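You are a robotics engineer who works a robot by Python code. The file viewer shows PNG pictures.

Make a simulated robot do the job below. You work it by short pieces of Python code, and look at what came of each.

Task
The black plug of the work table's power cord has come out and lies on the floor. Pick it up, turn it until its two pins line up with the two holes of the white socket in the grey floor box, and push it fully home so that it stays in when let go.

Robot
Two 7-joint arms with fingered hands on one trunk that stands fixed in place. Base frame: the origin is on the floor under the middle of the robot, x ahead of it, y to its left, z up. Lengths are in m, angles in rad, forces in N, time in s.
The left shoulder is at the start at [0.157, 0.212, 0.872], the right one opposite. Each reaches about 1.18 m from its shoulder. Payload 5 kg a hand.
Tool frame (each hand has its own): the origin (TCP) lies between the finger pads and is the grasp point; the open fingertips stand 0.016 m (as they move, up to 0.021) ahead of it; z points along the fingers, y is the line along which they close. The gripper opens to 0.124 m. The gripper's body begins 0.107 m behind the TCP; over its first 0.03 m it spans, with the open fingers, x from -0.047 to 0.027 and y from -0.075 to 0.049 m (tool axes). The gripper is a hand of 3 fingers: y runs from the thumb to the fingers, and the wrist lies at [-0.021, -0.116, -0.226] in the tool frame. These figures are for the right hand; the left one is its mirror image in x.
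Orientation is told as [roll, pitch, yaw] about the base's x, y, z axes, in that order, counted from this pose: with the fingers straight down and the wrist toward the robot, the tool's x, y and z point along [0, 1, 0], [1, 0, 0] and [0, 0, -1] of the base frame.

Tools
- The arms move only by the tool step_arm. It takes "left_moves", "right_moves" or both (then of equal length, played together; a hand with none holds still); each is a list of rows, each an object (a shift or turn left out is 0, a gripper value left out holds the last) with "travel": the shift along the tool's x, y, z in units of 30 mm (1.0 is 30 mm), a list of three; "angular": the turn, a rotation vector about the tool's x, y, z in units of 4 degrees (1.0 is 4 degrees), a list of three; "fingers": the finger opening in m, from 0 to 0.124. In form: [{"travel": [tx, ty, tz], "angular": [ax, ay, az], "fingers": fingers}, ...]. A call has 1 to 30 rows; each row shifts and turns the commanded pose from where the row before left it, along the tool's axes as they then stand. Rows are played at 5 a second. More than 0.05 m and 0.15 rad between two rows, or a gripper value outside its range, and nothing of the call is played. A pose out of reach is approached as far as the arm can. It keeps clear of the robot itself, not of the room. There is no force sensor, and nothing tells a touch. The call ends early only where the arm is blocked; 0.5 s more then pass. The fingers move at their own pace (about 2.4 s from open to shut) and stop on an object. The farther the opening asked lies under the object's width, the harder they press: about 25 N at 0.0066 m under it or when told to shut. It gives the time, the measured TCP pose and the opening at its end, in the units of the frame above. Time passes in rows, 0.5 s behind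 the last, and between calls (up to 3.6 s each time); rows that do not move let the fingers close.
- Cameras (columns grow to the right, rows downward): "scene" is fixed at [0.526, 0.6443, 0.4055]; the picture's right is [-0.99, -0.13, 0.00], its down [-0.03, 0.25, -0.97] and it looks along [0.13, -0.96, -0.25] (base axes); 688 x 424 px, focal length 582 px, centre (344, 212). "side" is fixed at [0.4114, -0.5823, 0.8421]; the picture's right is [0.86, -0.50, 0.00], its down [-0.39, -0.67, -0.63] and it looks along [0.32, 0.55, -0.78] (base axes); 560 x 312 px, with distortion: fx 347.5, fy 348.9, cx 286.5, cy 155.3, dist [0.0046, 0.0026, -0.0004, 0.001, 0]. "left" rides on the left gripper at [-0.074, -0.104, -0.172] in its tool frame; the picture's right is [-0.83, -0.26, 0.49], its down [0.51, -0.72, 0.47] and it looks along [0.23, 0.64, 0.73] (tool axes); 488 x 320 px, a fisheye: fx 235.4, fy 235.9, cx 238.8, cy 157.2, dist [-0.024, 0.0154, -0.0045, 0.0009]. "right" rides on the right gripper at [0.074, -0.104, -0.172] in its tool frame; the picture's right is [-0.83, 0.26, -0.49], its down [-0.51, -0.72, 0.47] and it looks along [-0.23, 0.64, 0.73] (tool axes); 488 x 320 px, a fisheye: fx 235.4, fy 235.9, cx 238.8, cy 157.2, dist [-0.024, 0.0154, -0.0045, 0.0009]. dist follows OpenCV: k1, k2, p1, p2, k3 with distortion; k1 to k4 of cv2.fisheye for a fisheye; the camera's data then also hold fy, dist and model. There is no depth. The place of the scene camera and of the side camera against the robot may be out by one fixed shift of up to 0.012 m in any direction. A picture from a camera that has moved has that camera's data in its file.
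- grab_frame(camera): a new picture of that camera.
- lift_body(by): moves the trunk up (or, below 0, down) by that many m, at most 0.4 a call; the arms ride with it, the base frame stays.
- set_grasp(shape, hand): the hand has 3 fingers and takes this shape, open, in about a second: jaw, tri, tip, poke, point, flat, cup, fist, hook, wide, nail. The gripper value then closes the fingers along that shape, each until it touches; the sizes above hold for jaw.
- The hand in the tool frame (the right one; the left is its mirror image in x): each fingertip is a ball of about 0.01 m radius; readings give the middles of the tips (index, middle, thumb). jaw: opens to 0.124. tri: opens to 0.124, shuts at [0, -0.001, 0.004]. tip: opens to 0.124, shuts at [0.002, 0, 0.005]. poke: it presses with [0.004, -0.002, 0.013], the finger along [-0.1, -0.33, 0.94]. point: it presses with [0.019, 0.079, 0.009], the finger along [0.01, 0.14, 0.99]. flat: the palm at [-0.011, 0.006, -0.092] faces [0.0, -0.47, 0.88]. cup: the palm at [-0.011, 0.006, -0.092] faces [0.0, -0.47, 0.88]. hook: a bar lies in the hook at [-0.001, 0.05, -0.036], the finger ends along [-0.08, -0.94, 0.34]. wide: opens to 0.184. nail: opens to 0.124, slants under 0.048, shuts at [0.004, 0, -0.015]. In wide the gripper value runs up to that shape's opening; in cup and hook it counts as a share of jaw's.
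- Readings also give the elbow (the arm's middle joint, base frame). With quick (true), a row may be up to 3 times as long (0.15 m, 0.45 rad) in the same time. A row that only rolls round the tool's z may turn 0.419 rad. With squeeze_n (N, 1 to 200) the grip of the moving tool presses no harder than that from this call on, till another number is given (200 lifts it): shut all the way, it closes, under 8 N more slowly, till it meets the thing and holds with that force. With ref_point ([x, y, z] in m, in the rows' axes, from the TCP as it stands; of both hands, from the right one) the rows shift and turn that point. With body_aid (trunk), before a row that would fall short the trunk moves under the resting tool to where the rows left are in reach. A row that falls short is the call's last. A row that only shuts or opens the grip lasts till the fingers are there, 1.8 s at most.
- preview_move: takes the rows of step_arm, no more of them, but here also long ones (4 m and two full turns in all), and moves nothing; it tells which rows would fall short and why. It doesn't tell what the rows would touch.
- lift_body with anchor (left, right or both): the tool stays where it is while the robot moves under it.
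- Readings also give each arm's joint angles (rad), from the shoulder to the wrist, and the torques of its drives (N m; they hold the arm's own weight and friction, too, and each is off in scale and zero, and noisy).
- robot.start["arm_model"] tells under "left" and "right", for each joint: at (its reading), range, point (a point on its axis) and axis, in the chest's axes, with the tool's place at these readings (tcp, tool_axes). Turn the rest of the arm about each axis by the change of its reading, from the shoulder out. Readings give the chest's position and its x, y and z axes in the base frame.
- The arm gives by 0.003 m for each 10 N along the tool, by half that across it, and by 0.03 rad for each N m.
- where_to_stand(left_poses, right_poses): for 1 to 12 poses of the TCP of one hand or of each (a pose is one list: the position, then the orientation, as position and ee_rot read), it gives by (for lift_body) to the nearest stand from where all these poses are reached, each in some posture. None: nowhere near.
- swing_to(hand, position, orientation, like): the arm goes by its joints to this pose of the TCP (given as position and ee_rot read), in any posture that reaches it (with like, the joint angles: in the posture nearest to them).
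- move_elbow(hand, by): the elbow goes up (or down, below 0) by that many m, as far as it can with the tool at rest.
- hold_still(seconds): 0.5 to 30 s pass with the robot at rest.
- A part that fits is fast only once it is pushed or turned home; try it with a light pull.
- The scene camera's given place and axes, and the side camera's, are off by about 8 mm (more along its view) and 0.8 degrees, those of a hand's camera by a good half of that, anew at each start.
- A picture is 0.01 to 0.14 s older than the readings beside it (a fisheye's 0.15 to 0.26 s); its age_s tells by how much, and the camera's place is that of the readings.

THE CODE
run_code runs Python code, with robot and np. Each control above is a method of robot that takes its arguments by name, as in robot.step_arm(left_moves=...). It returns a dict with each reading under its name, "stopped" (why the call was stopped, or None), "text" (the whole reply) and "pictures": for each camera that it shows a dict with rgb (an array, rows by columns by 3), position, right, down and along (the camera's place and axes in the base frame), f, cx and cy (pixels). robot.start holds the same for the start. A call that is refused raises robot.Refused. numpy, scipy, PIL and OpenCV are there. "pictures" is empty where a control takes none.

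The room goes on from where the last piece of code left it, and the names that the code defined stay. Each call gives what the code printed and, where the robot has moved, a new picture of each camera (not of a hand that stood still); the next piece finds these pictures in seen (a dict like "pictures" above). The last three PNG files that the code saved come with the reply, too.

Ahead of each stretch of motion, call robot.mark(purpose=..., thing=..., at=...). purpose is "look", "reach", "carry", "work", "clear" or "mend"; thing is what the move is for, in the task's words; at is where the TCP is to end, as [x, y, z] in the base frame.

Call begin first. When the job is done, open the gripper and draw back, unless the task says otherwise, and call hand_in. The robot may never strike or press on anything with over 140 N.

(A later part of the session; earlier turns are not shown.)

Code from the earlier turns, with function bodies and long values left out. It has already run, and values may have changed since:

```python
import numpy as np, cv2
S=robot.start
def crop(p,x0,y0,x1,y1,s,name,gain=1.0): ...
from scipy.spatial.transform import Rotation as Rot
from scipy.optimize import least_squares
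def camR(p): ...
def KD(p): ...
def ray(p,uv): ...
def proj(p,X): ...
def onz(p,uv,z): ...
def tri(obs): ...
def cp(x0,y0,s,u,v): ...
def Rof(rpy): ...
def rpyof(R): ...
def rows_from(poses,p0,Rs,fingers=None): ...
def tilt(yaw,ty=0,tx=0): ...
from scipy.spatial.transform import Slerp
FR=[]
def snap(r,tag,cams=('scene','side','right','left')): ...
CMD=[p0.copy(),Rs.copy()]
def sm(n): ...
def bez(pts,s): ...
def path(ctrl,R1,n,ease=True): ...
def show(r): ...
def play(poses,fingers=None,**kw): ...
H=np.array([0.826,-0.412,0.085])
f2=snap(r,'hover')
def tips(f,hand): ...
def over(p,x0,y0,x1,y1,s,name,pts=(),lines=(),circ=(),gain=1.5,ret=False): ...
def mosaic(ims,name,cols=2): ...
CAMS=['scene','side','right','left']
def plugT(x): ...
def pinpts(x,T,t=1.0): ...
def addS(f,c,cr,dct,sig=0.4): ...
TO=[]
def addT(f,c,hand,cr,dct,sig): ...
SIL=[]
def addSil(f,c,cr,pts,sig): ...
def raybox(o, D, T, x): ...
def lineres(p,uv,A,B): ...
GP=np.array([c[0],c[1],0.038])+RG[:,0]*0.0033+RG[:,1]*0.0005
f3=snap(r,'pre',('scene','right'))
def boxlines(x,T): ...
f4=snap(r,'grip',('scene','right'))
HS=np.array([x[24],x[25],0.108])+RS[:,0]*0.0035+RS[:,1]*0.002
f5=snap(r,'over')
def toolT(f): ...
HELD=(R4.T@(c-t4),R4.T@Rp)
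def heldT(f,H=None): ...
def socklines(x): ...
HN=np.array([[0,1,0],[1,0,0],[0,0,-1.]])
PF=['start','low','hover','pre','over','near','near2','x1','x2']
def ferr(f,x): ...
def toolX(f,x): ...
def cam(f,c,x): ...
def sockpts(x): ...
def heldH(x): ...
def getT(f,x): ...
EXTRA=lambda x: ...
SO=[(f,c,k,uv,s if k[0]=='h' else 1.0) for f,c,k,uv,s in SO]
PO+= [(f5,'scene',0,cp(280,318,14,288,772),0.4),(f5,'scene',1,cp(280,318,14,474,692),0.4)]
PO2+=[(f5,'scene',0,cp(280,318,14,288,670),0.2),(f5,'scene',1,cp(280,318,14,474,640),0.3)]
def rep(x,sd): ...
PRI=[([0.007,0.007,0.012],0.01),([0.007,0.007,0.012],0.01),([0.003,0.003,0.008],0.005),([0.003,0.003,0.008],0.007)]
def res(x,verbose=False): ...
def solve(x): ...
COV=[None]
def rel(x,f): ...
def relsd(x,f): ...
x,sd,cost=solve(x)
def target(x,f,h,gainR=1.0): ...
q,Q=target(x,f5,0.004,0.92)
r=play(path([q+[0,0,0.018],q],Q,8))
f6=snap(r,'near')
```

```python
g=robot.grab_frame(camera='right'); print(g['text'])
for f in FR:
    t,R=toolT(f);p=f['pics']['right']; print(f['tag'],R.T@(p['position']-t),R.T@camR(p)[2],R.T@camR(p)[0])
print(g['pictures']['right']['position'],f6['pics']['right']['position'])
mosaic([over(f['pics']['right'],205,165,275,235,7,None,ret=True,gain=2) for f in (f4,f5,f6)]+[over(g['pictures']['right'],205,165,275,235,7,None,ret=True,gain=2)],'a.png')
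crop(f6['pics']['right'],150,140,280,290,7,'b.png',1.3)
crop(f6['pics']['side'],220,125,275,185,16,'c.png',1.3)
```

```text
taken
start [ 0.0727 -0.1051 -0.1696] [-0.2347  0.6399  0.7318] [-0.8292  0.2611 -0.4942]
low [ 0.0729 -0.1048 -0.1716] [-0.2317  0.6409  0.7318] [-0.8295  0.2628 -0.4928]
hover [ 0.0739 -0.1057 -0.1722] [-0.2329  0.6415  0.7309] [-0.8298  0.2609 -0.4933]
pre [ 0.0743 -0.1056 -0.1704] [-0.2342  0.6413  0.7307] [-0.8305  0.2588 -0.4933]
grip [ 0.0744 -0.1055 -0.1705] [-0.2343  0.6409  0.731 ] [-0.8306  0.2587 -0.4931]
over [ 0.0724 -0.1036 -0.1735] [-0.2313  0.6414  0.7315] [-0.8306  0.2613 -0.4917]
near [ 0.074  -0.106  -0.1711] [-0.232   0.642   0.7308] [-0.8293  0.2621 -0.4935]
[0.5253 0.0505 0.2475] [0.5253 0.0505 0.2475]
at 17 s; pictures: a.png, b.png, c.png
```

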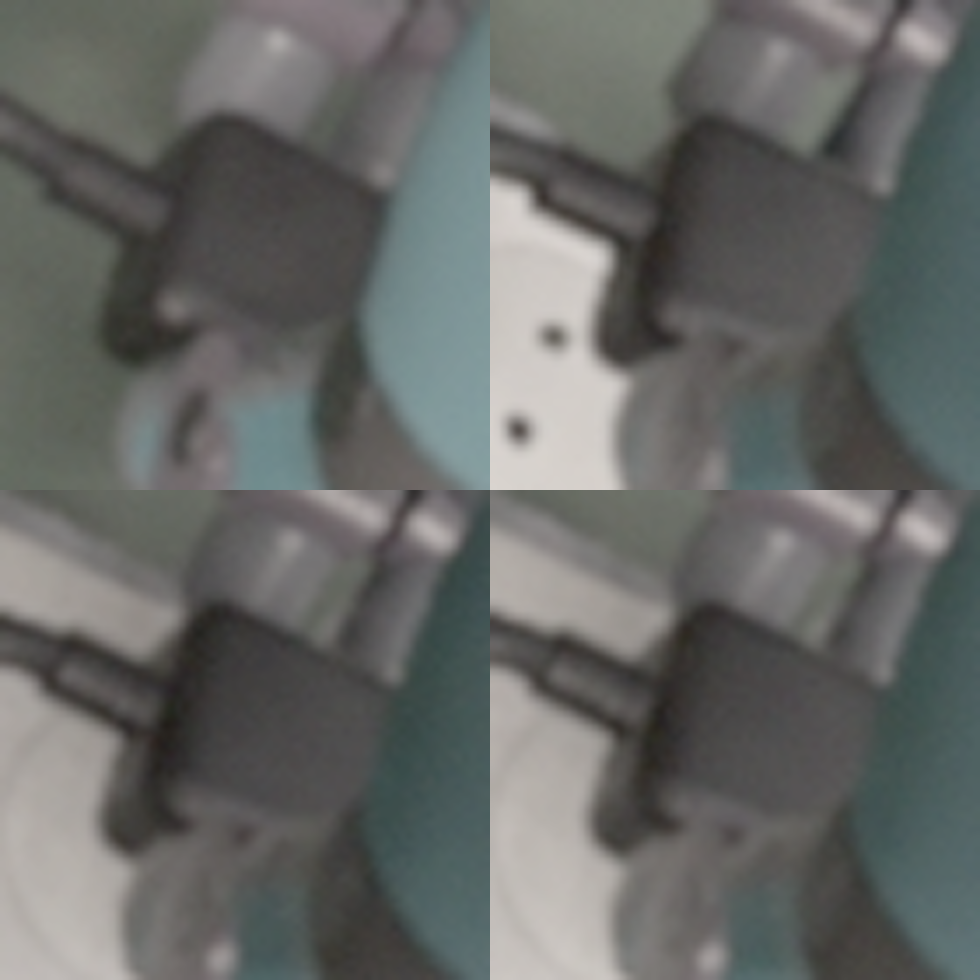

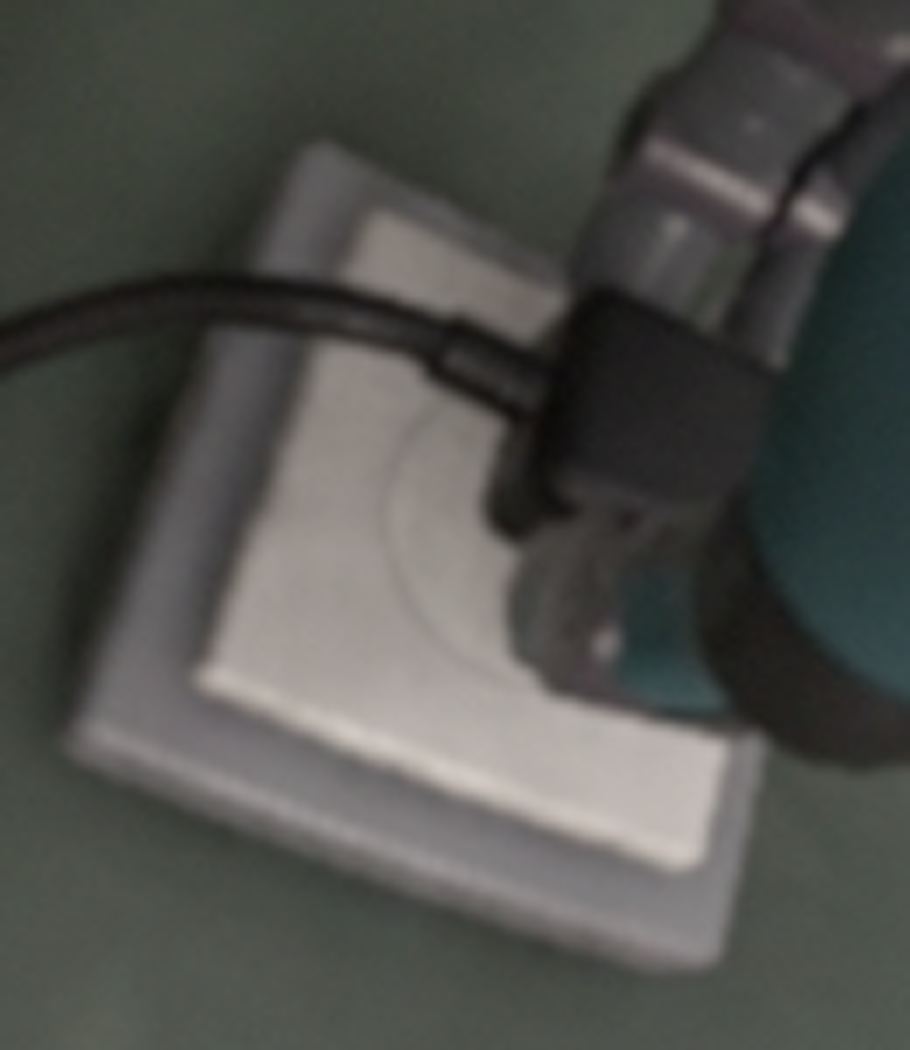

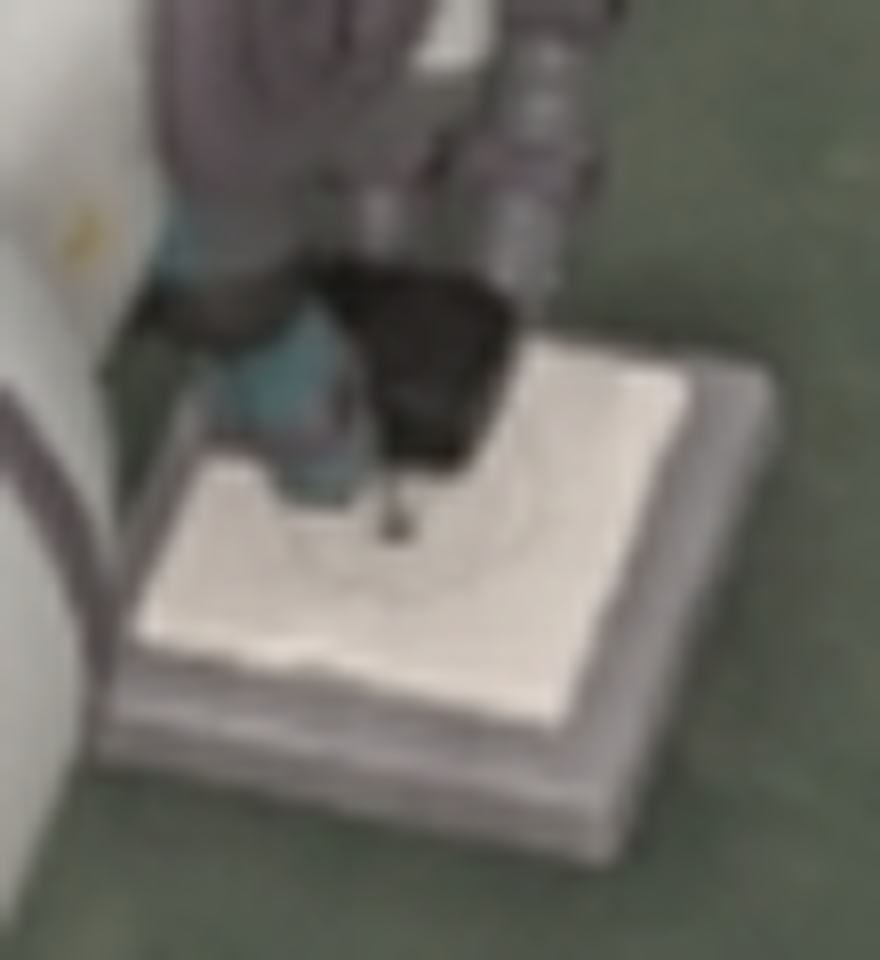

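```python
MO=np.array([0.074,-0.104,-0.172])
MM=np.mean([camR(f['pics']['right'])@toolT(f)[1] for f in FR],0); u_,s_,v_=np.linalg.svd(MM); MM=u_@v_
def toolT(f):
    if 'T' not in f:
        t,R=np.array(f['r']['right_position']),Rof(f['r']['right_ee_rot']); p=f['pics']['right']
        R2=camR(p).T@MM; Rm=Rot.from_matrix([R,R2]).mean().as_matrix(); t2=p['position']-Rm@MO
        ts=[t,t2]+([f['cmd']] if 'cmd' in f else []); f['T']=(np.mean(ts,0),Rm); print(f['tag'],(np.array(ts)-f['T'][0])*1000)
    return f['T']
f2['cmd']=H; f3['cmd']=GP; f4['cmd']=GP; f5['cmd']=HS; f6['cmd']=CMD[0].copy()
for f in FR: toolT(f)
def cam(f,c,x):
    p=dict(f['pics'][c]); i=CAMS.index(c)*6
    if c=='right':
        t,R=toolX(f,x); pos=t+R@MO; M=MM@R.T
    else: pos=np.array(p['position']); M=camR(p)
    p['position']=pos+x[i:i+3]@M; p['right'],p['down'],p['along']=Rot.from_rotvec(x[i+3:i+6]).as_matrix()@M; return p
EXTRA=lambda x:[x[45:48]/0.1,(x[42:45]-HELD[0])/0.003,[(x[48]+0.001)/0.001],(x[49:].reshape(-1,6)/[0.0007,0.0007,0.0007,0.002,0.002,0.002]).ravel()]
addS(f6,'scene',(275,350,14),dict(hp=(355,780),hm=(549,703)))
addS(f6,'right',(150,140,7),dict(N=(373,203),W=(192,688),S=(698,877)),0.6)
addS(f6,'side',(220,125,16),dict(hm=(396,529)))
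PO+= [(f6,'scene',0,cp(275,350,14,352,737),0.3),(f6,'scene',1,cp(275,350,14,551,657),0.3)]
PO2+=[(f6,'scene',0,cp(275,350,14,351,660),0.15),(f6,'scene',1,cp(275,350,14,550,610),0.15),(f6,'side',1,cp(220,125,16,392,485),0.2)]
addSil(f6,'scene',(275,350,14),[(260,180),(350,145),(430,110),(480,95),(550,140),(610,185),(733,390),(733,440),(560,570),(480,603),(410,628)],0.4)
addSil(f6,'side',(220,125,16),[(518,325),(500,390),(480,445),(455,472),(410,470),(450,270)],0.4)
addSil(f6,'right',(150,140,7),[(610,288),(660,310),(710,333),(760,360),(502,435),(490,470),(482,505),(492,532),(512,542)],0.6)
x,sd,cost=solve(x); res(x,('near','over')); print(cost); rep(x,sd); print(rel(x,f6),relsd(x,f6),sep='\n')
```

```text
start [[ 0.6262  0.7418  1.2065]
 [-0.6262 -0.7418 -1.2065]]
low [[ 0.4052  0.4963  0.2262]
 [-0.4052 -0.4963 -0.2262]]
hover [[ 0.1244  0.7121 -0.137 ]
 [-0.1489 -0.9241  0.074 ]
 [ 0.0244  0.2121  0.063 ]]
pre [[ 0.0277  0.8199  0.6598]
 [-0.6095 -0.6661 -0.9195]
 [ 0.5818 -0.1538  0.2598]]
grip [[ 0.0291  0.7367  0.5018]
 [-0.7124 -0.6998 -1.0037]
 [ 0.6833 -0.037   0.5018]]
over [[-0.9565  0.0215 -0.7126]
 [ 0.3468 -0.7309  0.7252]
 [ 0.6097  0.7094 -0.0126]]
near [[ 0.3435  0.8605  0.4866]
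 [-1.1145 -0.3224 -0.2794]
 [ 0.7709 -0.5382 -0.2072]]
('over', 'right', 'hp') [0.11 0.17]
('over', 'right', 'hm') [ 0.05 -0.03]
('over', 'right', 'W') [-0.64 -1.12]
('over', 'right', 'S') [ 0.35 -0.4 ]
('near', 'scene', 'hp') [0.1  0.11]
('near', 'scene', 'hm') [ 0.17 -0.15]
('near', 'right', 'N') [-0.    0.33]
('near', 'right', 'W') [ 0.99 -1.03]
('near', 'right', 'S') [ 0.71 -0.83]
('near', 'side', 'hm') [ 0.08 -0.09]
('over', 'scene', 'pin') [ 0.   -0.54]
('over', 'scene', 'pin') [ 0.13 -0.3 ]
('near', 'scene', 'pin') [0.05 0.07]
('near', 'scene', 'pin') [-0.12 -0.02]
('over', 'scene', 'pinax') -0.06
('over', 'scene', 'pinax') -0.19
('near', 'scene', 'pinax') -0.02
('near', 'scene', 'pinax') 0.09
('near', 'side', 'pinax') 0.17
('over', 'scene', 'sil') [-0.14  0.04  0.19  0.15  0.05  0.49  0.54  0.11  0.13 -0.12 -0.15]
('over', 'right', 'sil') [-0.24 -0.01 -0.04 -0.09 -0.72 -0.74 -0.4  -0.89 -0.45 -0.15]
('over', 'side', 'sil') [-0.71 -0.12 -0.59  0.02]
('near', 'scene', 'sil') [-0.28 -0.14  0.22  0.14  0.07  0.04 -0.02 -0.05  0.06  0.1   0.12]
('near', 'side', 'sil') [ 0.28 -0.05  0.2  -0.19  0.21 -0.12]
('near', 'right', 'sil') [-0.11  0.26  0.48  0.16  0.24  0.48  0.17 -0.33 -0.19]
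62.655710800643206
[[-0.0068 -0.0067  0.0073  0.0038 -0.0036  0.0019]
 [ 0.0019 -0.0018  0.0046 -0.0046 -0.0076 -0.0051]
 [-0.002   0.0052 -0.0096 -0.0044 -0.0059  0.0027]
 [-0.0022 -0.0068  0.006   0.0127 -0.0213  0.004 ]]
sock [0.6505 0.056  0.0301 0.7813 0.0422 0.0096] [0.0005 0.0008 0.0007 0.0058 0.0003 0.0001]
plug
[ 0.832  -0.4125  0.0206  0.004   0.0257  1.2842  0.0185  0.0164  0.0216  0.0207  0.0026 -0.0001]
[0.0006 0.0009 0.0006 0.0191 0.0176 0.0166 0.0003 0.0003 0.0006 0.0006 0.0008 0.0004]
[44.7666  0.2284  1.4722 73.5764]
held [-0.0041 -0.002   0.0176] [-0.7733 -1.3338 -3.2594] [0.0008 0.0006 0.0008] [0.67   0.9633 0.7888]
-0.002428095358739675 [[-0.3358  0.1747  0.068  -0.3173  0.1879  1.3588]
 [ 0.0021  0.1553  0.1146  0.3933 -0.1019  0.2923]
 [ 0.6966  0.3904  0.4371  1.3882  0.0568 -1.1436]
 [-0.6646  0.2178 -0.2328  0.0333  0.055  -0.0366]
 [-0.1602 -0.4013 -0.5296 -0.4854 -0.8713 -0.1225]
 [ 0.1206 -0.3003  0.0531 -0.3624  0.007   0.097 ]
 [ 0.      0.      0.      0.      0.      0.    ]
 [ 0.      0.      0.      0.      0.      0.    ]
 [ 0.      0.      0.      0.      0.      0.    ]]
[ 0.5346  0.4159  4.4094  0.536   0.557   4.5934 -0.7858  0.5521 -0.4172]
[0.413  0.6357 0.5416 0.4109 0.5376 0.4288 0.9615 0.678  0.8363]
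at 17 s; pictures: none, as the robot has not moved
```

```python
AM=S['arm_model']['right']
def jac(r):
    q=np.array(r['right_joint angles']); pts=np.array(AM['point'],float); ax=np.array(AM['axis'],float); tcp=np.array(AM['tcp'],float)
    for i in range(7):
        Rr=Rot.from_rotvec(ax[i]/np.linalg.norm(ax[i])*(q[i]-AM['at'][i])).as_matrix(); o=pts[i].copy()
        pts[i+1:]=(pts[i+1:]-o)@Rr.T+o; ax[i+1:]=ax[i+1:]@Rr.T; tcp=Rr@(tcp-o)+o
    CA=np.array(r['chest axes']); return np.cross(ax,tcp-pts)@CA
def force(r,r0):
    dt=np.array(r['right_joint torques'])-r0['right_joint torques']; w=np.array([.5,.5,1,1,4,4,4])
    return np.linalg.lstsq(jac(r)*w[:,None],dt*w,rcond=None)[0]
rb=f6['r']
q=CMD[0]+[0,-0.0005,-0.010]
robot.mark(purpose="work",thing="black plug into the white socket",at=list(map(float,q)))
r=play(path([CMD[0]+[0,-0.0005,-0.003],q],CMD[1],5))
print('force on world',force(r,rb))
f7=snap(r,'in1',('scene','right','side'))
crop(f7['pics']['scene'],275,354,345,424,14,'a.png',1.5)
mosaic([over(f['pics']['right'],195,160,275,250,7,None,ret=True,gain=1.8) for f in (f6,f7)],'b.png')
```

```text
{'t': 17.7, 'stopped': None, 'right_position': [0.6489, 0.0612, 0.0642], 'right_ee_rot': [0.009, 0.021, 0.717], 'right_width': 0.0284, 'right_fingertips': [[0.0091, 0.0222, 0.0053], [-0.0149, 0.0234, 0.0037], [0.0003, -0.0281, 0.0032]], 'right_joint angles': [0.901, 0.222, -0.677, 1.609, 0.26, -0.902, -0.061], 'right_joint torques': [16.98, -1.5, 3.45, 14.04, 0.25, 1.61, -0.15], 'right_elbow': [0.234, -0.2948, 0.3467], 'chest position': [0.1576, 0.0003, 0.8297]}
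cmd [0.6502 0.0609 0.0626] [0.0052 0.0241 0.7136] err mm [-1.3  0.3  1.6]
force on world [ 1.0635  0.5618 -4.2837]
at 18 s; pictures: scene, right, side, a.png, b.png
```

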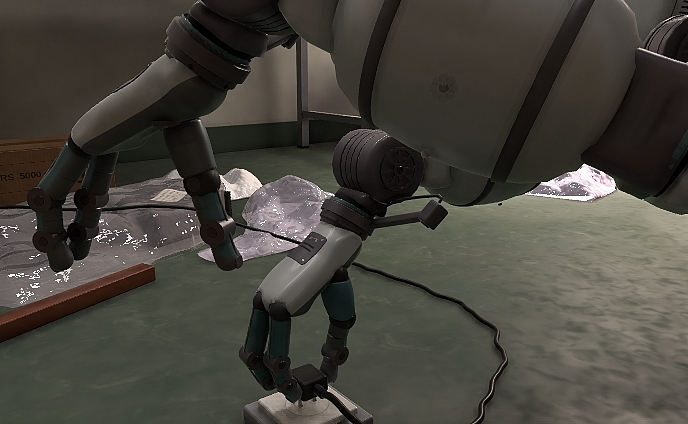

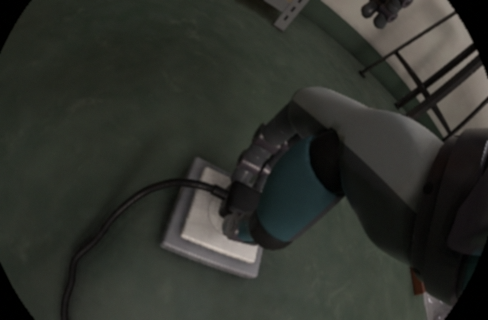

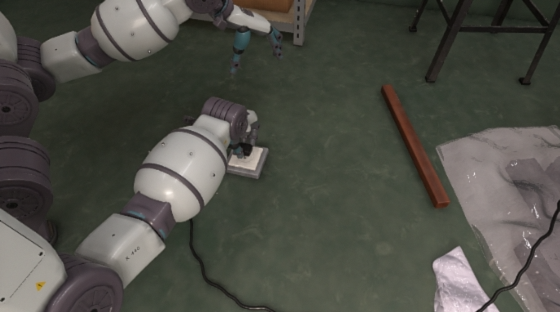

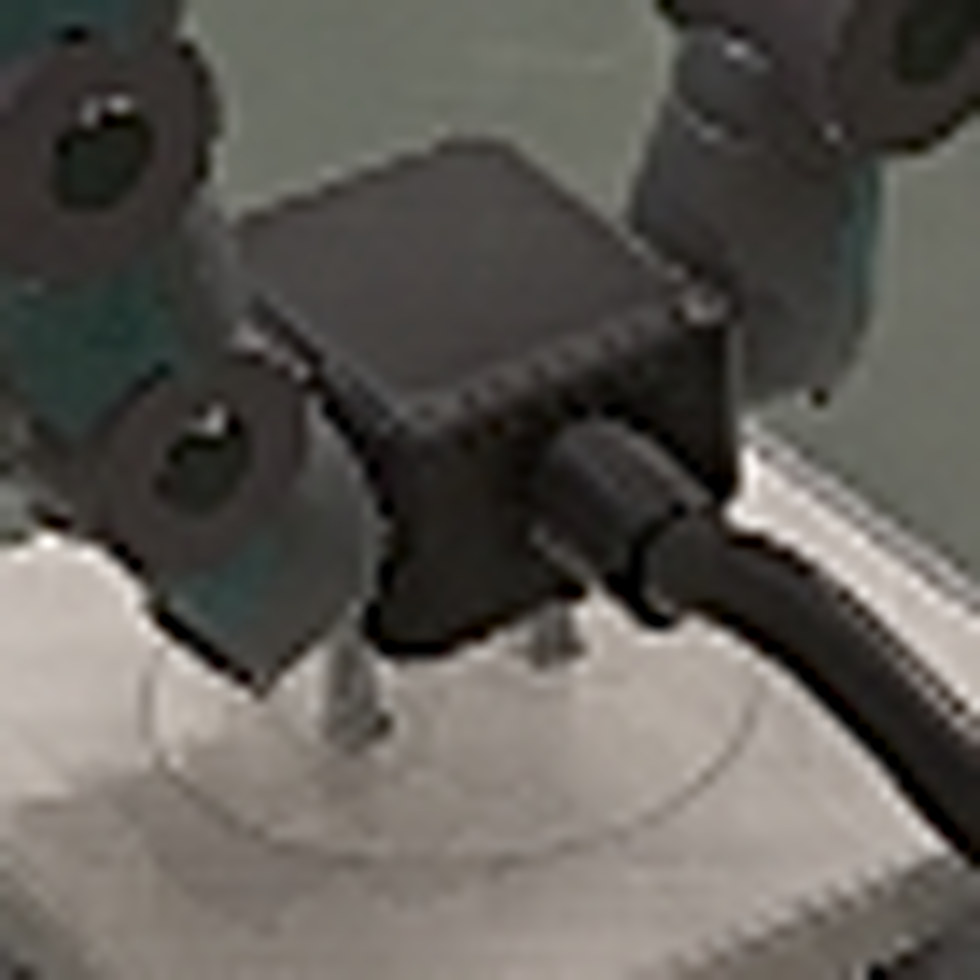

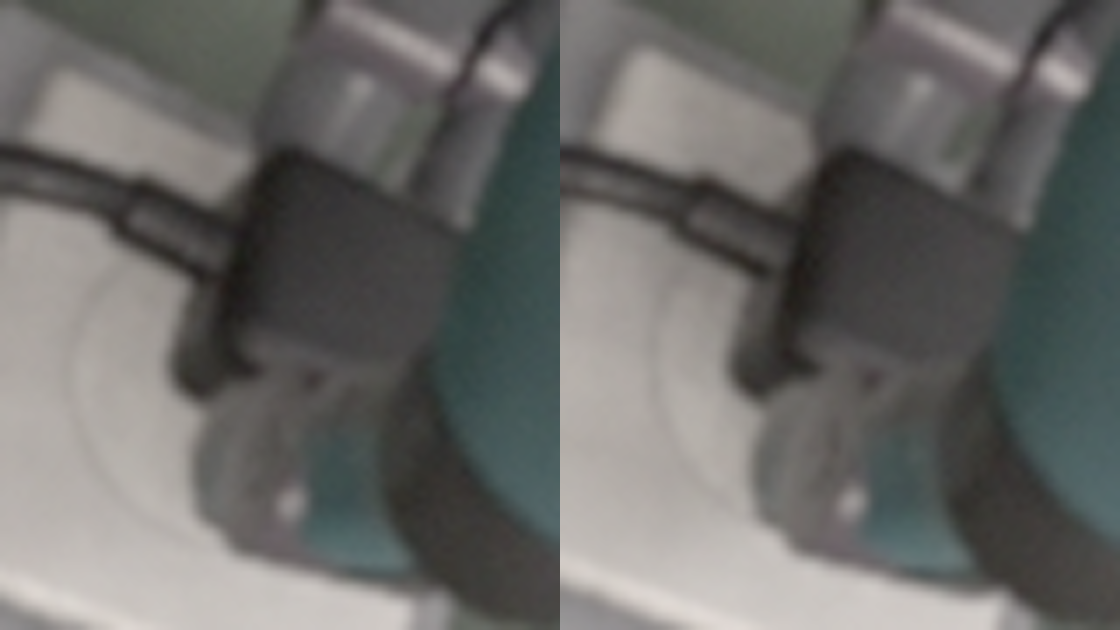

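```python
q=CMD[0].copy(); q[2]=0.042
robot.mark(purpose="work",thing="black plug into the white socket",at=[float(q[0]),float(q[1]),0.047])
r=play(path([q],CMD[1],9))
print('force on world',force(r,rb))
f8=snap(r,'in2',('scene','right','side'))
crop(f8['pics']['scene'],275,354,345,424,14,'a.png',1.5)
mosaic([over(f['pics']['right'],195,160,275,250,7,None,ret=True,gain=1.8) for f in (f6,f8)],'b.png')
Th=(x[24:27].copy(),Rot.from_euler('z',x[27]).as_matrix())
over(cam(f8,'scene',x),275,354,345,424,14,'c.png',lines=boxlines(x,Th)[:6],gain=1.5)
```

```text
{'t': 19.6, 'stopped': None, 'right_position': [0.6507, 0.0619, 0.0517], 'right_ee_rot': [0.011, 0.018, 0.718], 'right_width': 0.0293, 'right_fingertips': [[0.0085, 0.0211, 0.0053], [-0.0146, 0.023, 0.0037], [0.0003, -0.0281, 0.0032]], 'right_joint angles': [0.904, 0.218, -0.681, 1.576, 0.267, -0.873, -0.072], 'right_joint torques': [10.99, 1.94, 3.06, 5.75, -0.96, 0.57, -0.37], 'right_elbow': [0.2328, -0.2942, 0.3455], 'chest position': [0.1551, -0.0004, 0.831]}
cmd [0.6502 0.0609 0.042 ] [0.0052 0.0241 0.7136] err mm [0.5 1.  9.7]
force on world [  5.6689   0.8329 -21.701 ]
at 20 s; pictures: scene, right, side, a.png, b.png, c.png
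```

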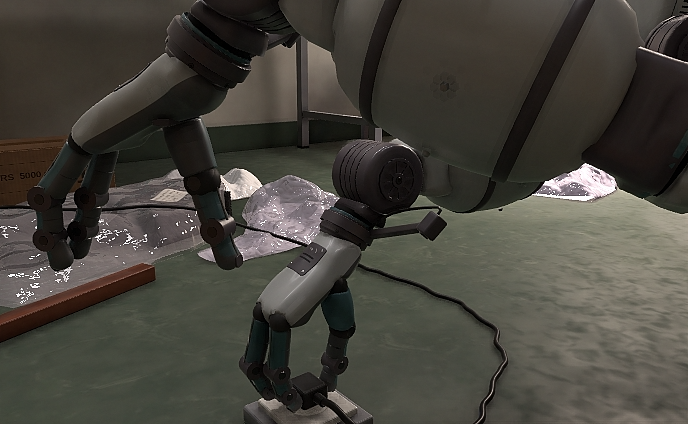

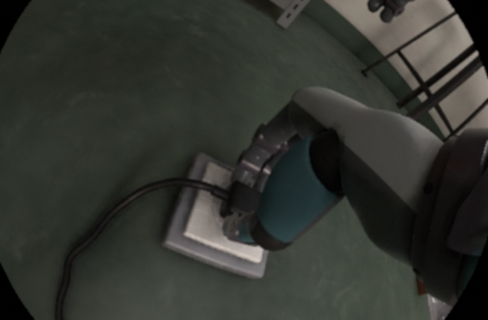

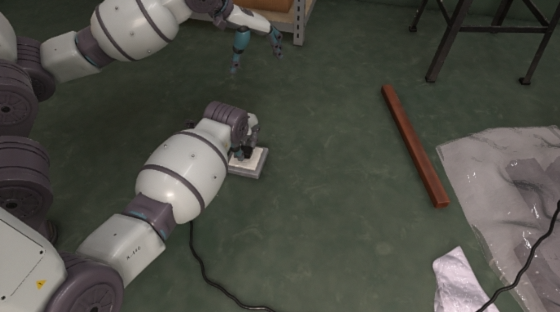

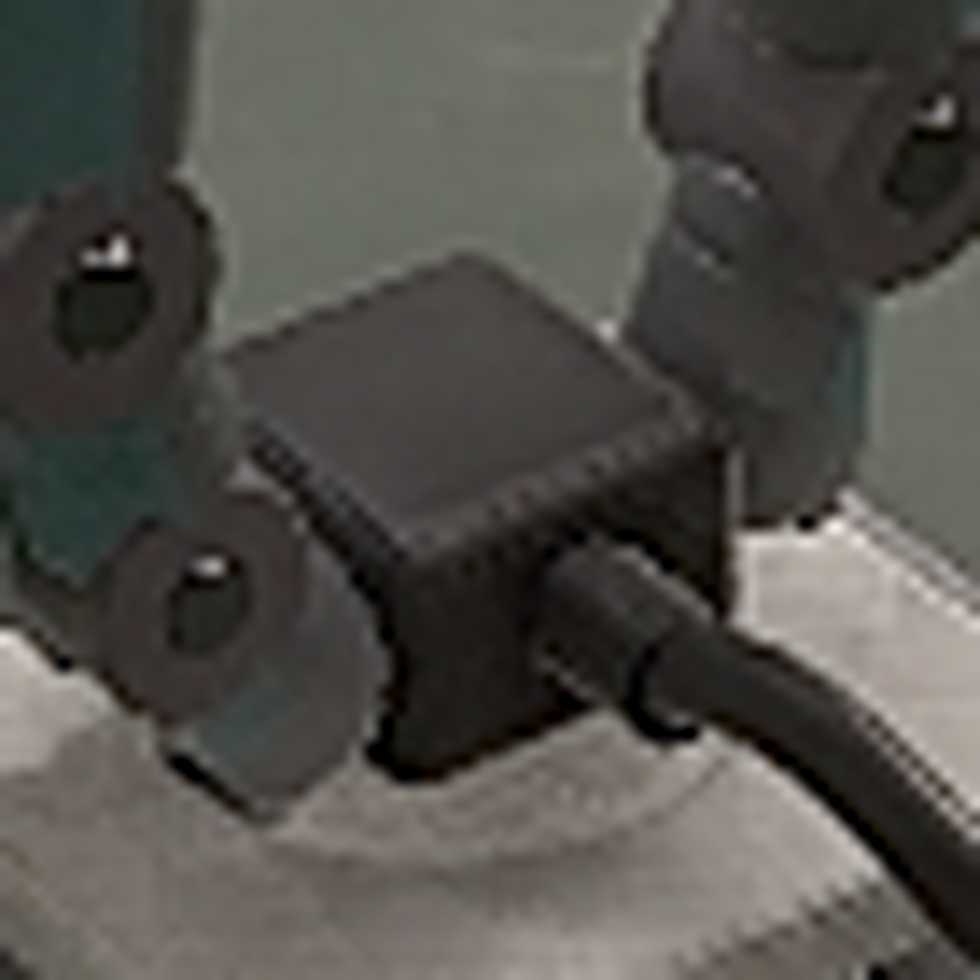

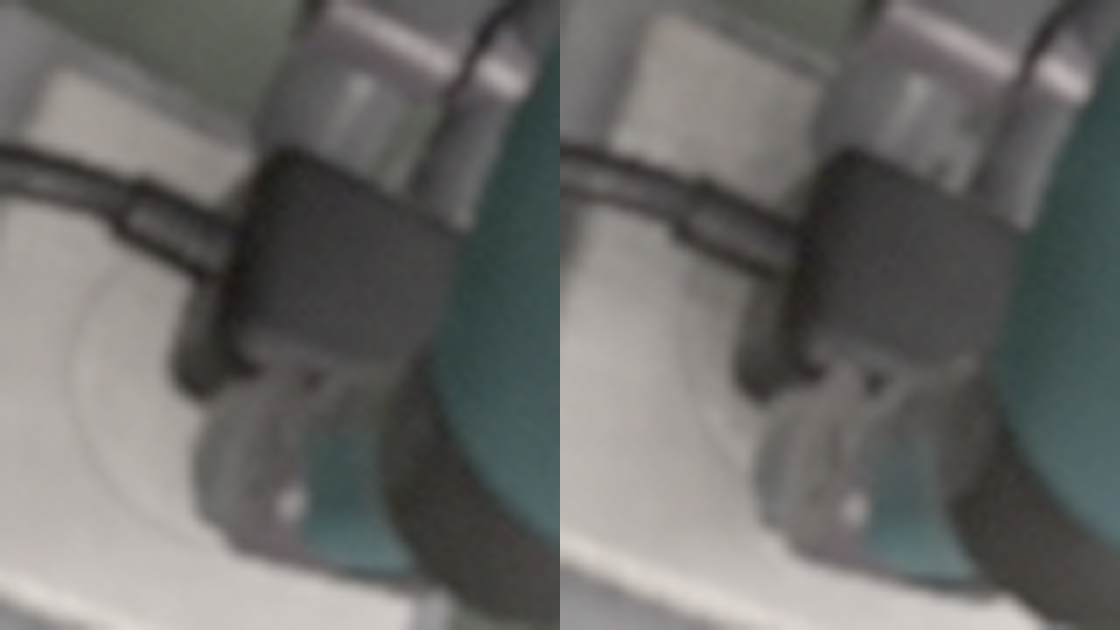

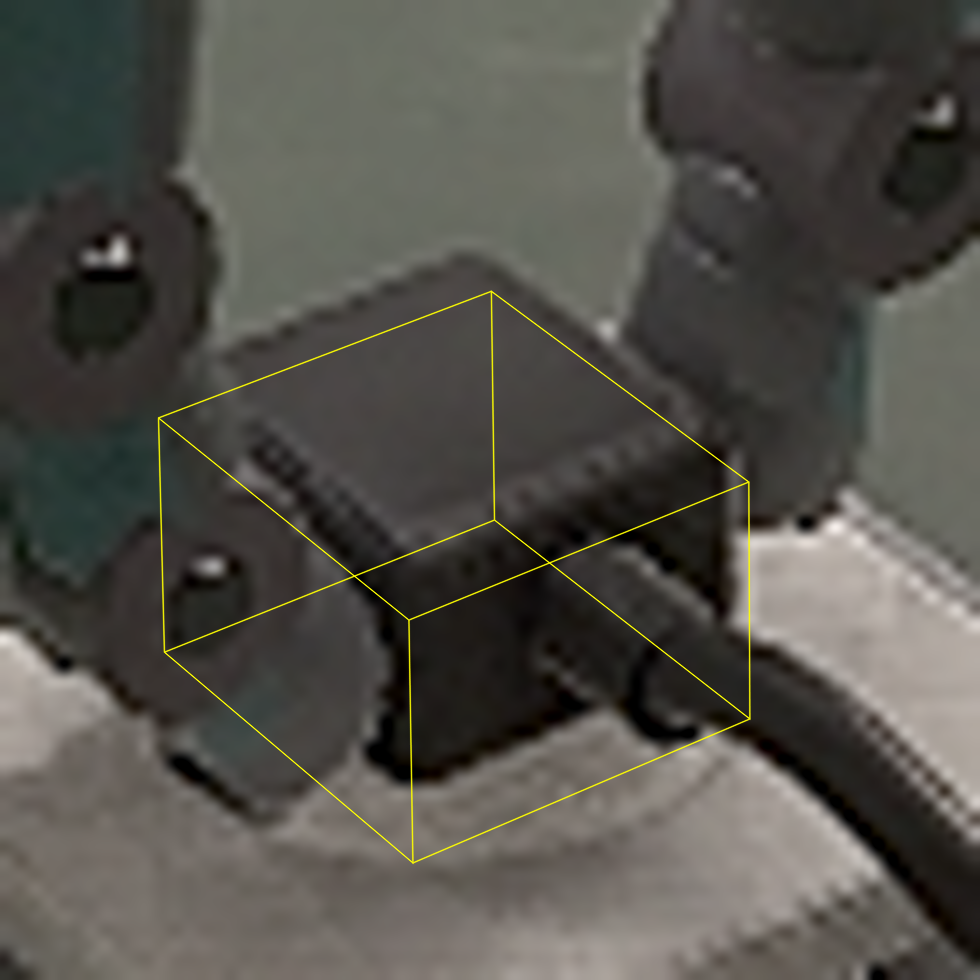

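```python
q=CMD[0]+[-0.0015,-0.0003,-0.009]
robot.mark(purpose="work",thing="black plug into the white socket",at=[float(q[0]),float(q[1]),0.047])
r=play(path([q],CMD[1],6))
print('force on world',force(r,rb))
f9=snap(r,'in3',('scene','right','side'))
crop(f9['pics']['scene'],275,354,345,424,14,'a.png',1.5)
mosaic([over(f['pics']['right'],195,160,275,250,7,None,ret=True,gain=1.8) for f in (f6,f9)],'b.png')
over(cam(f9,'scene',x),275,354,345,424,14,'c.png',lines=boxlines(x,Th)[:6],gain=1.5)
```

```text
{'t': 20.9, 'stopped': None, 'right_position': [0.651, 0.0627, 0.0458], 'right_ee_rot': [0.008, 0.017, 0.713], 'right_width': 0.03, 'right_fingertips': [[0.0092, 0.0206, 0.004], [-0.0158, 0.0237, 0.0043], [-0.0001, -0.0295, 0.003]], 'right_joint angles': [0.901, 0.213, -0.679, 1.56, 0.26, -0.855, -0.07], 'right_joint torques': [7.99, 1.82, 1.43, 2.57, -0.68, 0.17, -0.47], 'right_elbow': [0.2318, -0.2895, 0.347], 'chest position': [0.1548, -0.0004, 0.831]}
cmd [0.6487 0.0606 0.033 ] [0.0052 0.0241 0.7136] err mm [ 2.3  2.1 12.8]
force on world [  6.0157   3.4652 -28.9629]
at 21 s; pictures: scene, right, side, a.png, b.png, c.png
```

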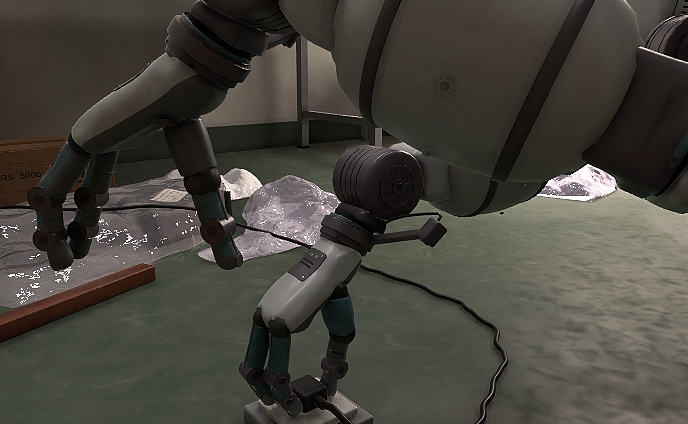

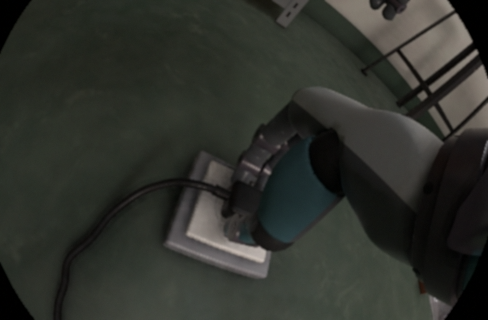

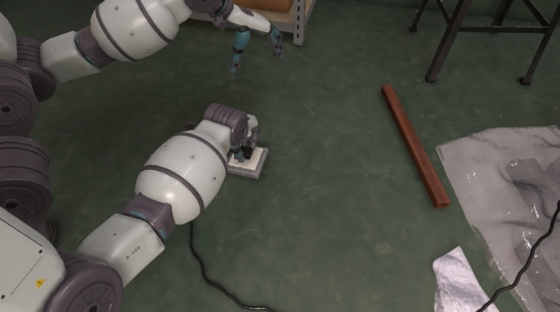

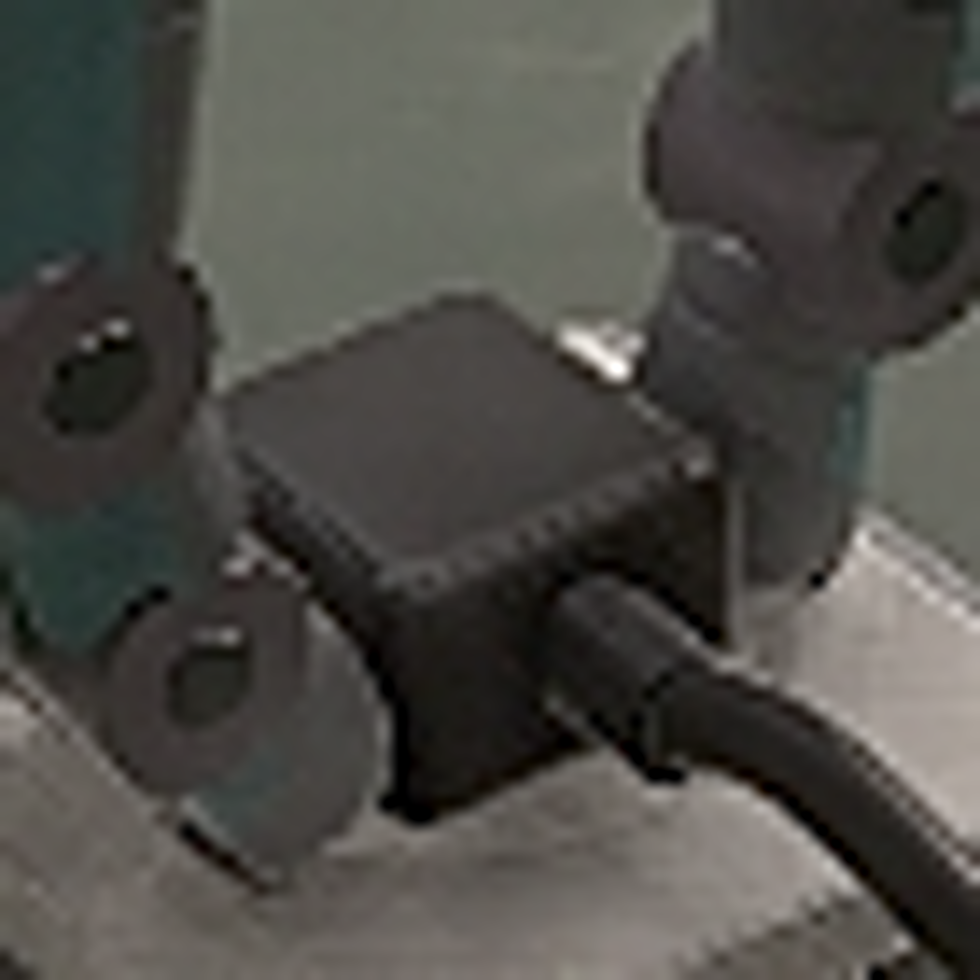

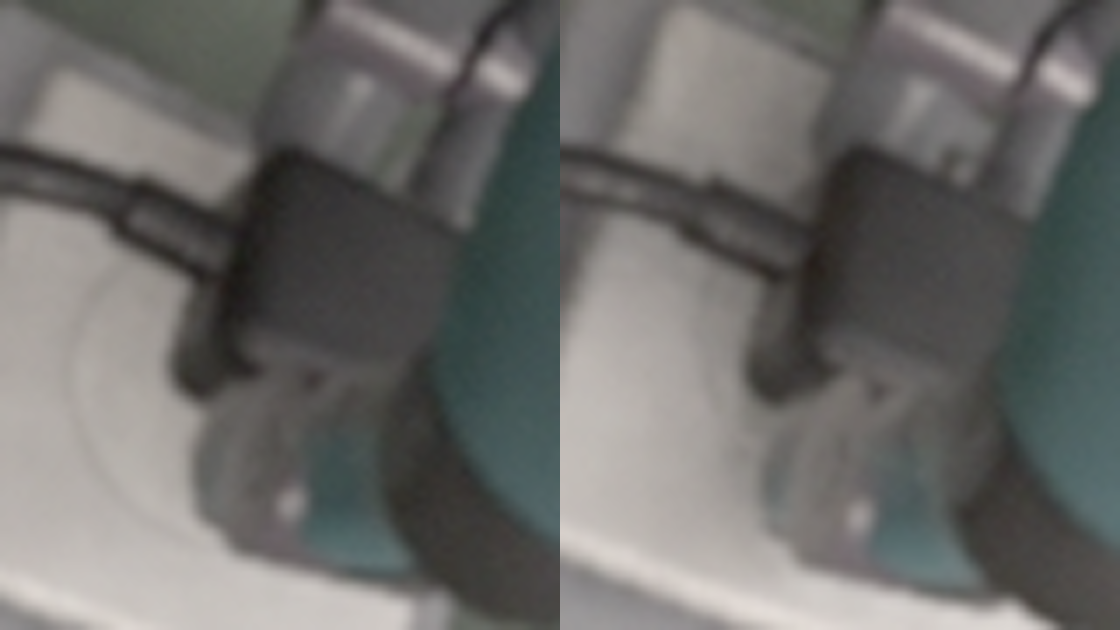

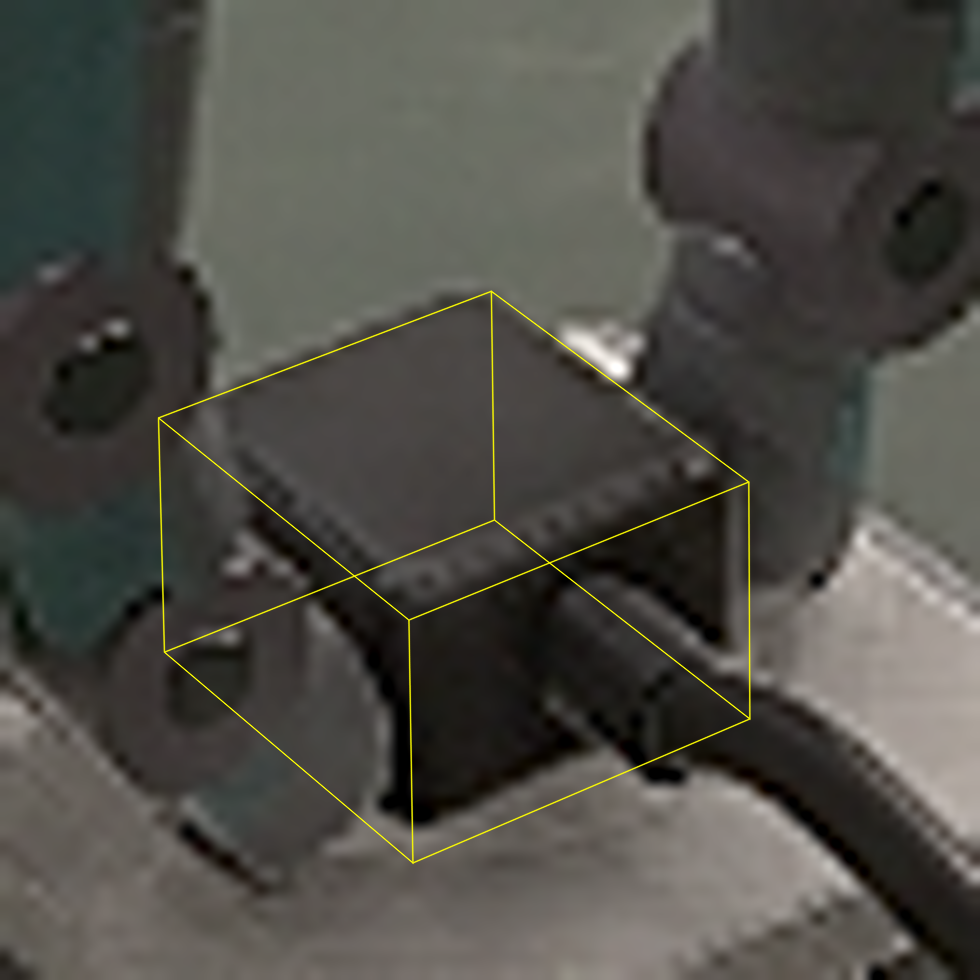

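```python
def edgepts(p,T,x,skip=lambda uv:False):
    pass
def fitplug(f,sils,x,verbose=True):
    Rs_=Rot.from_euler('z',x[27]).as_matrix()
    def TT(v): return x[24:27]+Rs_@v[:3],Rs_@Rot.from_rotvec(v[3:]).as_matrix()
    def rs(v):
        o=[]
        for c,cr,pts,s in sils:
            p=cam(f,c,x); o.append(raybox(p['position'],ray(p,[cp(*cr,*q) for q in pts]),TT(v),x)*p['f']/s)
        o.append(v[:2]/0.0004); o.append(v[3:]/0.025); return np.concatenate(o)
    s=least_squares(rs,np.zeros(6),x_scale=0.001); 
    if verbose: print('mm',s.x[:3]*1000,'deg',np.degrees(s.x[3:]),'sd',np.sqrt(np.diag(np.linalg.inv(s.jac.T@s.jac)))[:3]*1000,s.fun.round(1))
    return TT(s.x)
T9=fitplug(f9,[('scene',(275,354,14),[(250,382),(330,345),(410,308),(470,289),(540,332),(610,383),(733,560),(733,620),(570,757),(490,795),(420,826)],0.4)],x)
T8=fitplug(f8,[('scene',(275,354,14),[(240,345),(330,305),(410,270),(465,250),(540,295),(600,338),(733,560),(730,610),(560,727),(490,757),(420,785)],0.4)],x)
print(tips(f9,'right')[:,2]-x[26])
crop(f9['pics']['side'],220,125,275,185,16,'a.png',1.3)
crop(f9['pics']['scene'],275,354,345,424,14,'b.png',2.4)
```

```text
mm [ 0.1608 -0.1099  1.6965] deg [0.2108 0.9857 0.6387] sd [0.309  0.3586 0.3217] [-0.5  0.1  0.8  0.1 -0.3 -0.4  0.2 -0.  -0.4 -0.1  0.3  0.4 -0.3  0.1  0.7  0.4]
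mm [ 0.2437 -0.162   5.2463] deg [-0.1151  0.9348  0.6313] sd [0.3041 0.3563 0.3198] [-0.3  0.2  0.6  0.3 -0.4 -0.4  0.2 -0.5  0.2  0.  -0.1  0.6 -0.4 -0.1  0.7  0.4]
[0.0114 0.0109 0.0132]
at 21 s; pictures: a.png, b.png
```

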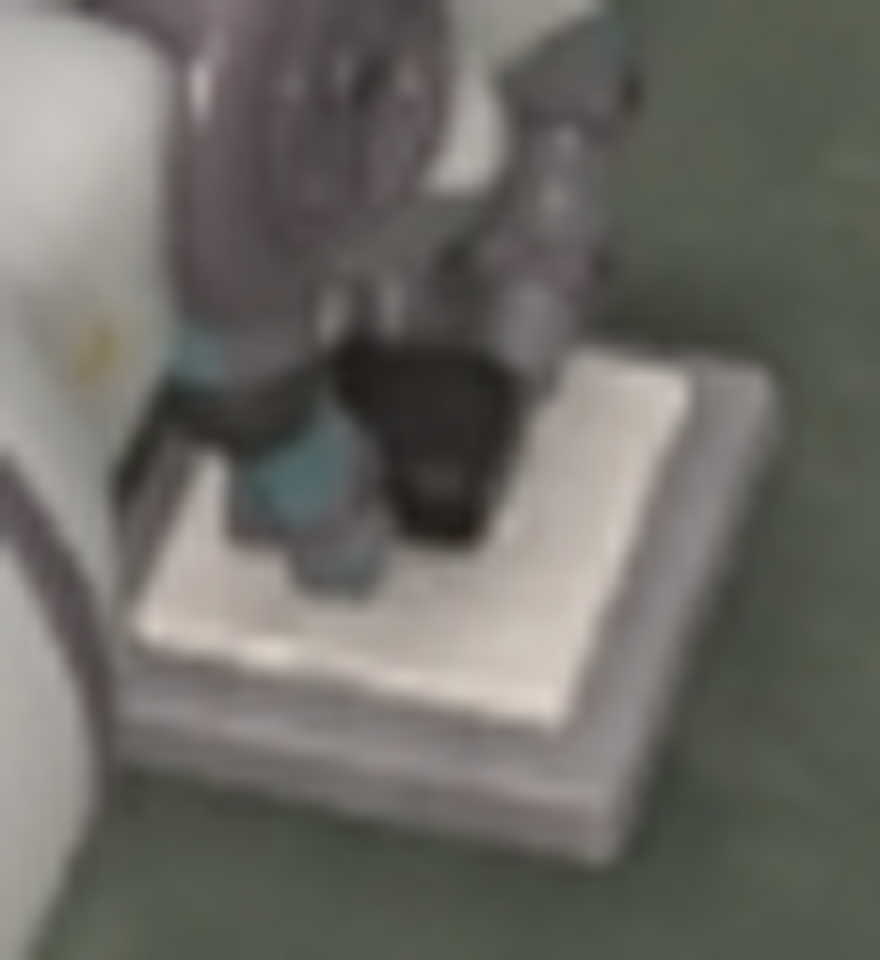

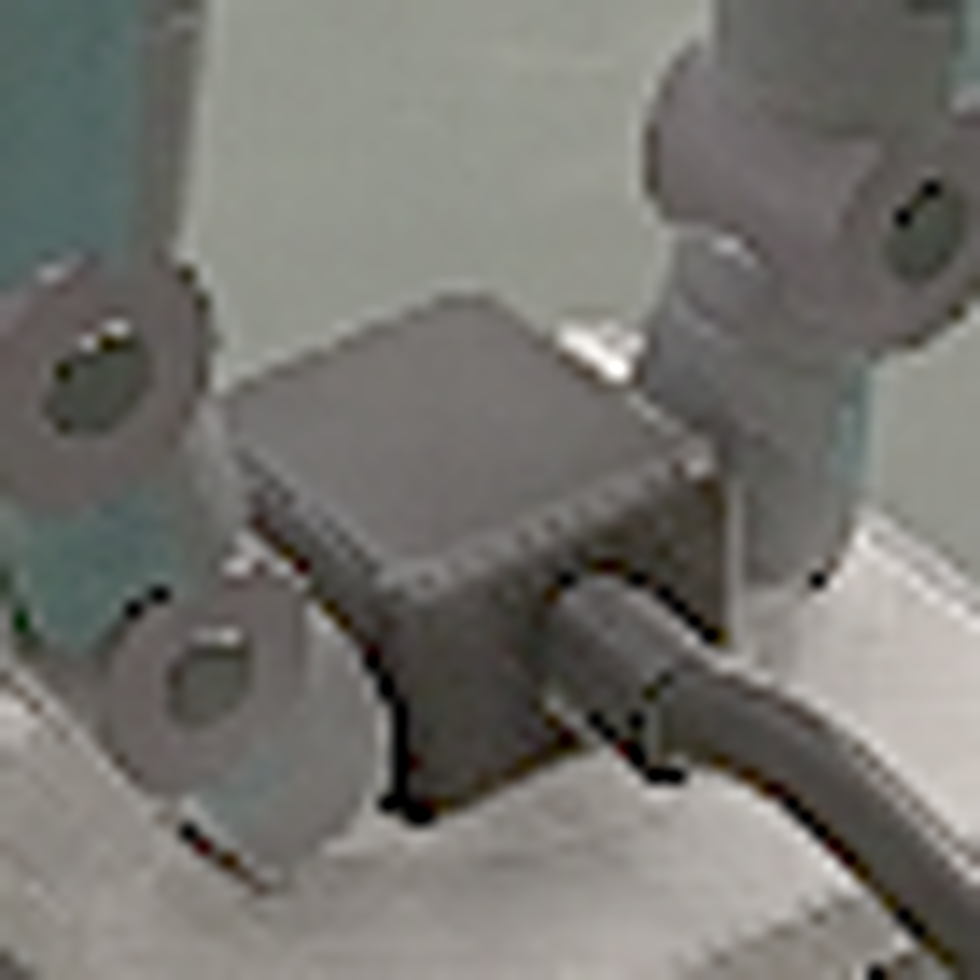

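```python
RL=tilt(44.0); PC=np.array([x[24],x[25],0])+RL[:,0]*0.0032
robot.mark(purpose="reach",thing="top of the black plug",at=[float(PC[0]),float(PC[1]),0.074])
q1=np.array([0.6500,0.0608,0.0455]); Q1=CMD[1]
poses=path([q1],Q1,3)+[(q1,Q1)]*2; fing=[0,0,0,0.046,0.046]
sl=Slerp([0,1],Rot.from_matrix([Q1,RL])); top=PC+[0,0,0.075]
for s in sm(5): poses.append((bez([q1,q1+[0,0,0.02],top],s),sl(s).as_matrix())); fing.append(0.046)
poses.append((top,RL)); fing.append(0.0)
r=play(poses,fing)
f10=snap(r,'top',('scene','right','side'))
crop(f10['pics']['scene'],275,354,345,424,14,'a.png',1.5)
over(cam(f10,'right',x),180,130,300,250,8,'b.png',lines=boxlines(x,T9)[:6],circ=[(t,0.009) for t in tips(f10,'right')],gain=1.7)
print((tips(f10,'right')-T9[0])@T9[1])
```

```text
{'t': 26.6, 'stopped': None, 'right_position': [0.6475, 0.0563, 0.0752], 'right_ee_rot': [0.0, 0.004, 0.768], 'right_width': 0.0, 'right_fingertips': [[0.0074, 0.0055, 0.0062], [-0.0155, 0.0047, 0.0054], [0.0003, -0.0083, 0.0037]], 'right_joint angles': [0.906, 0.255, -0.691, 1.644, 0.307, -0.899, -0.105], 'right_joint torques': [17.34, -1.0, 4.14, 15.37, 0.29, 1.77, -0.22], 'right_elbow': [0.2328, -0.307, 0.3505], 'chest position': [0.1573, 0.0004, 0.8303]}
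cmd [0.6483 0.0583 0.075 ] [0.     0.     0.7679] err mm [-0.8 -2.   0.2]
top [[ 0.0388  0.5792  0.1427]
 [-0.0388 -0.5792 -0.1427]]
[[ 0.003   0.0099  0.0372]
 [ 0.0016 -0.013   0.0381]
 [-0.011   0.0031  0.0396]]
at 27 s; pictures: scene, right, side, a.png, b.png
```

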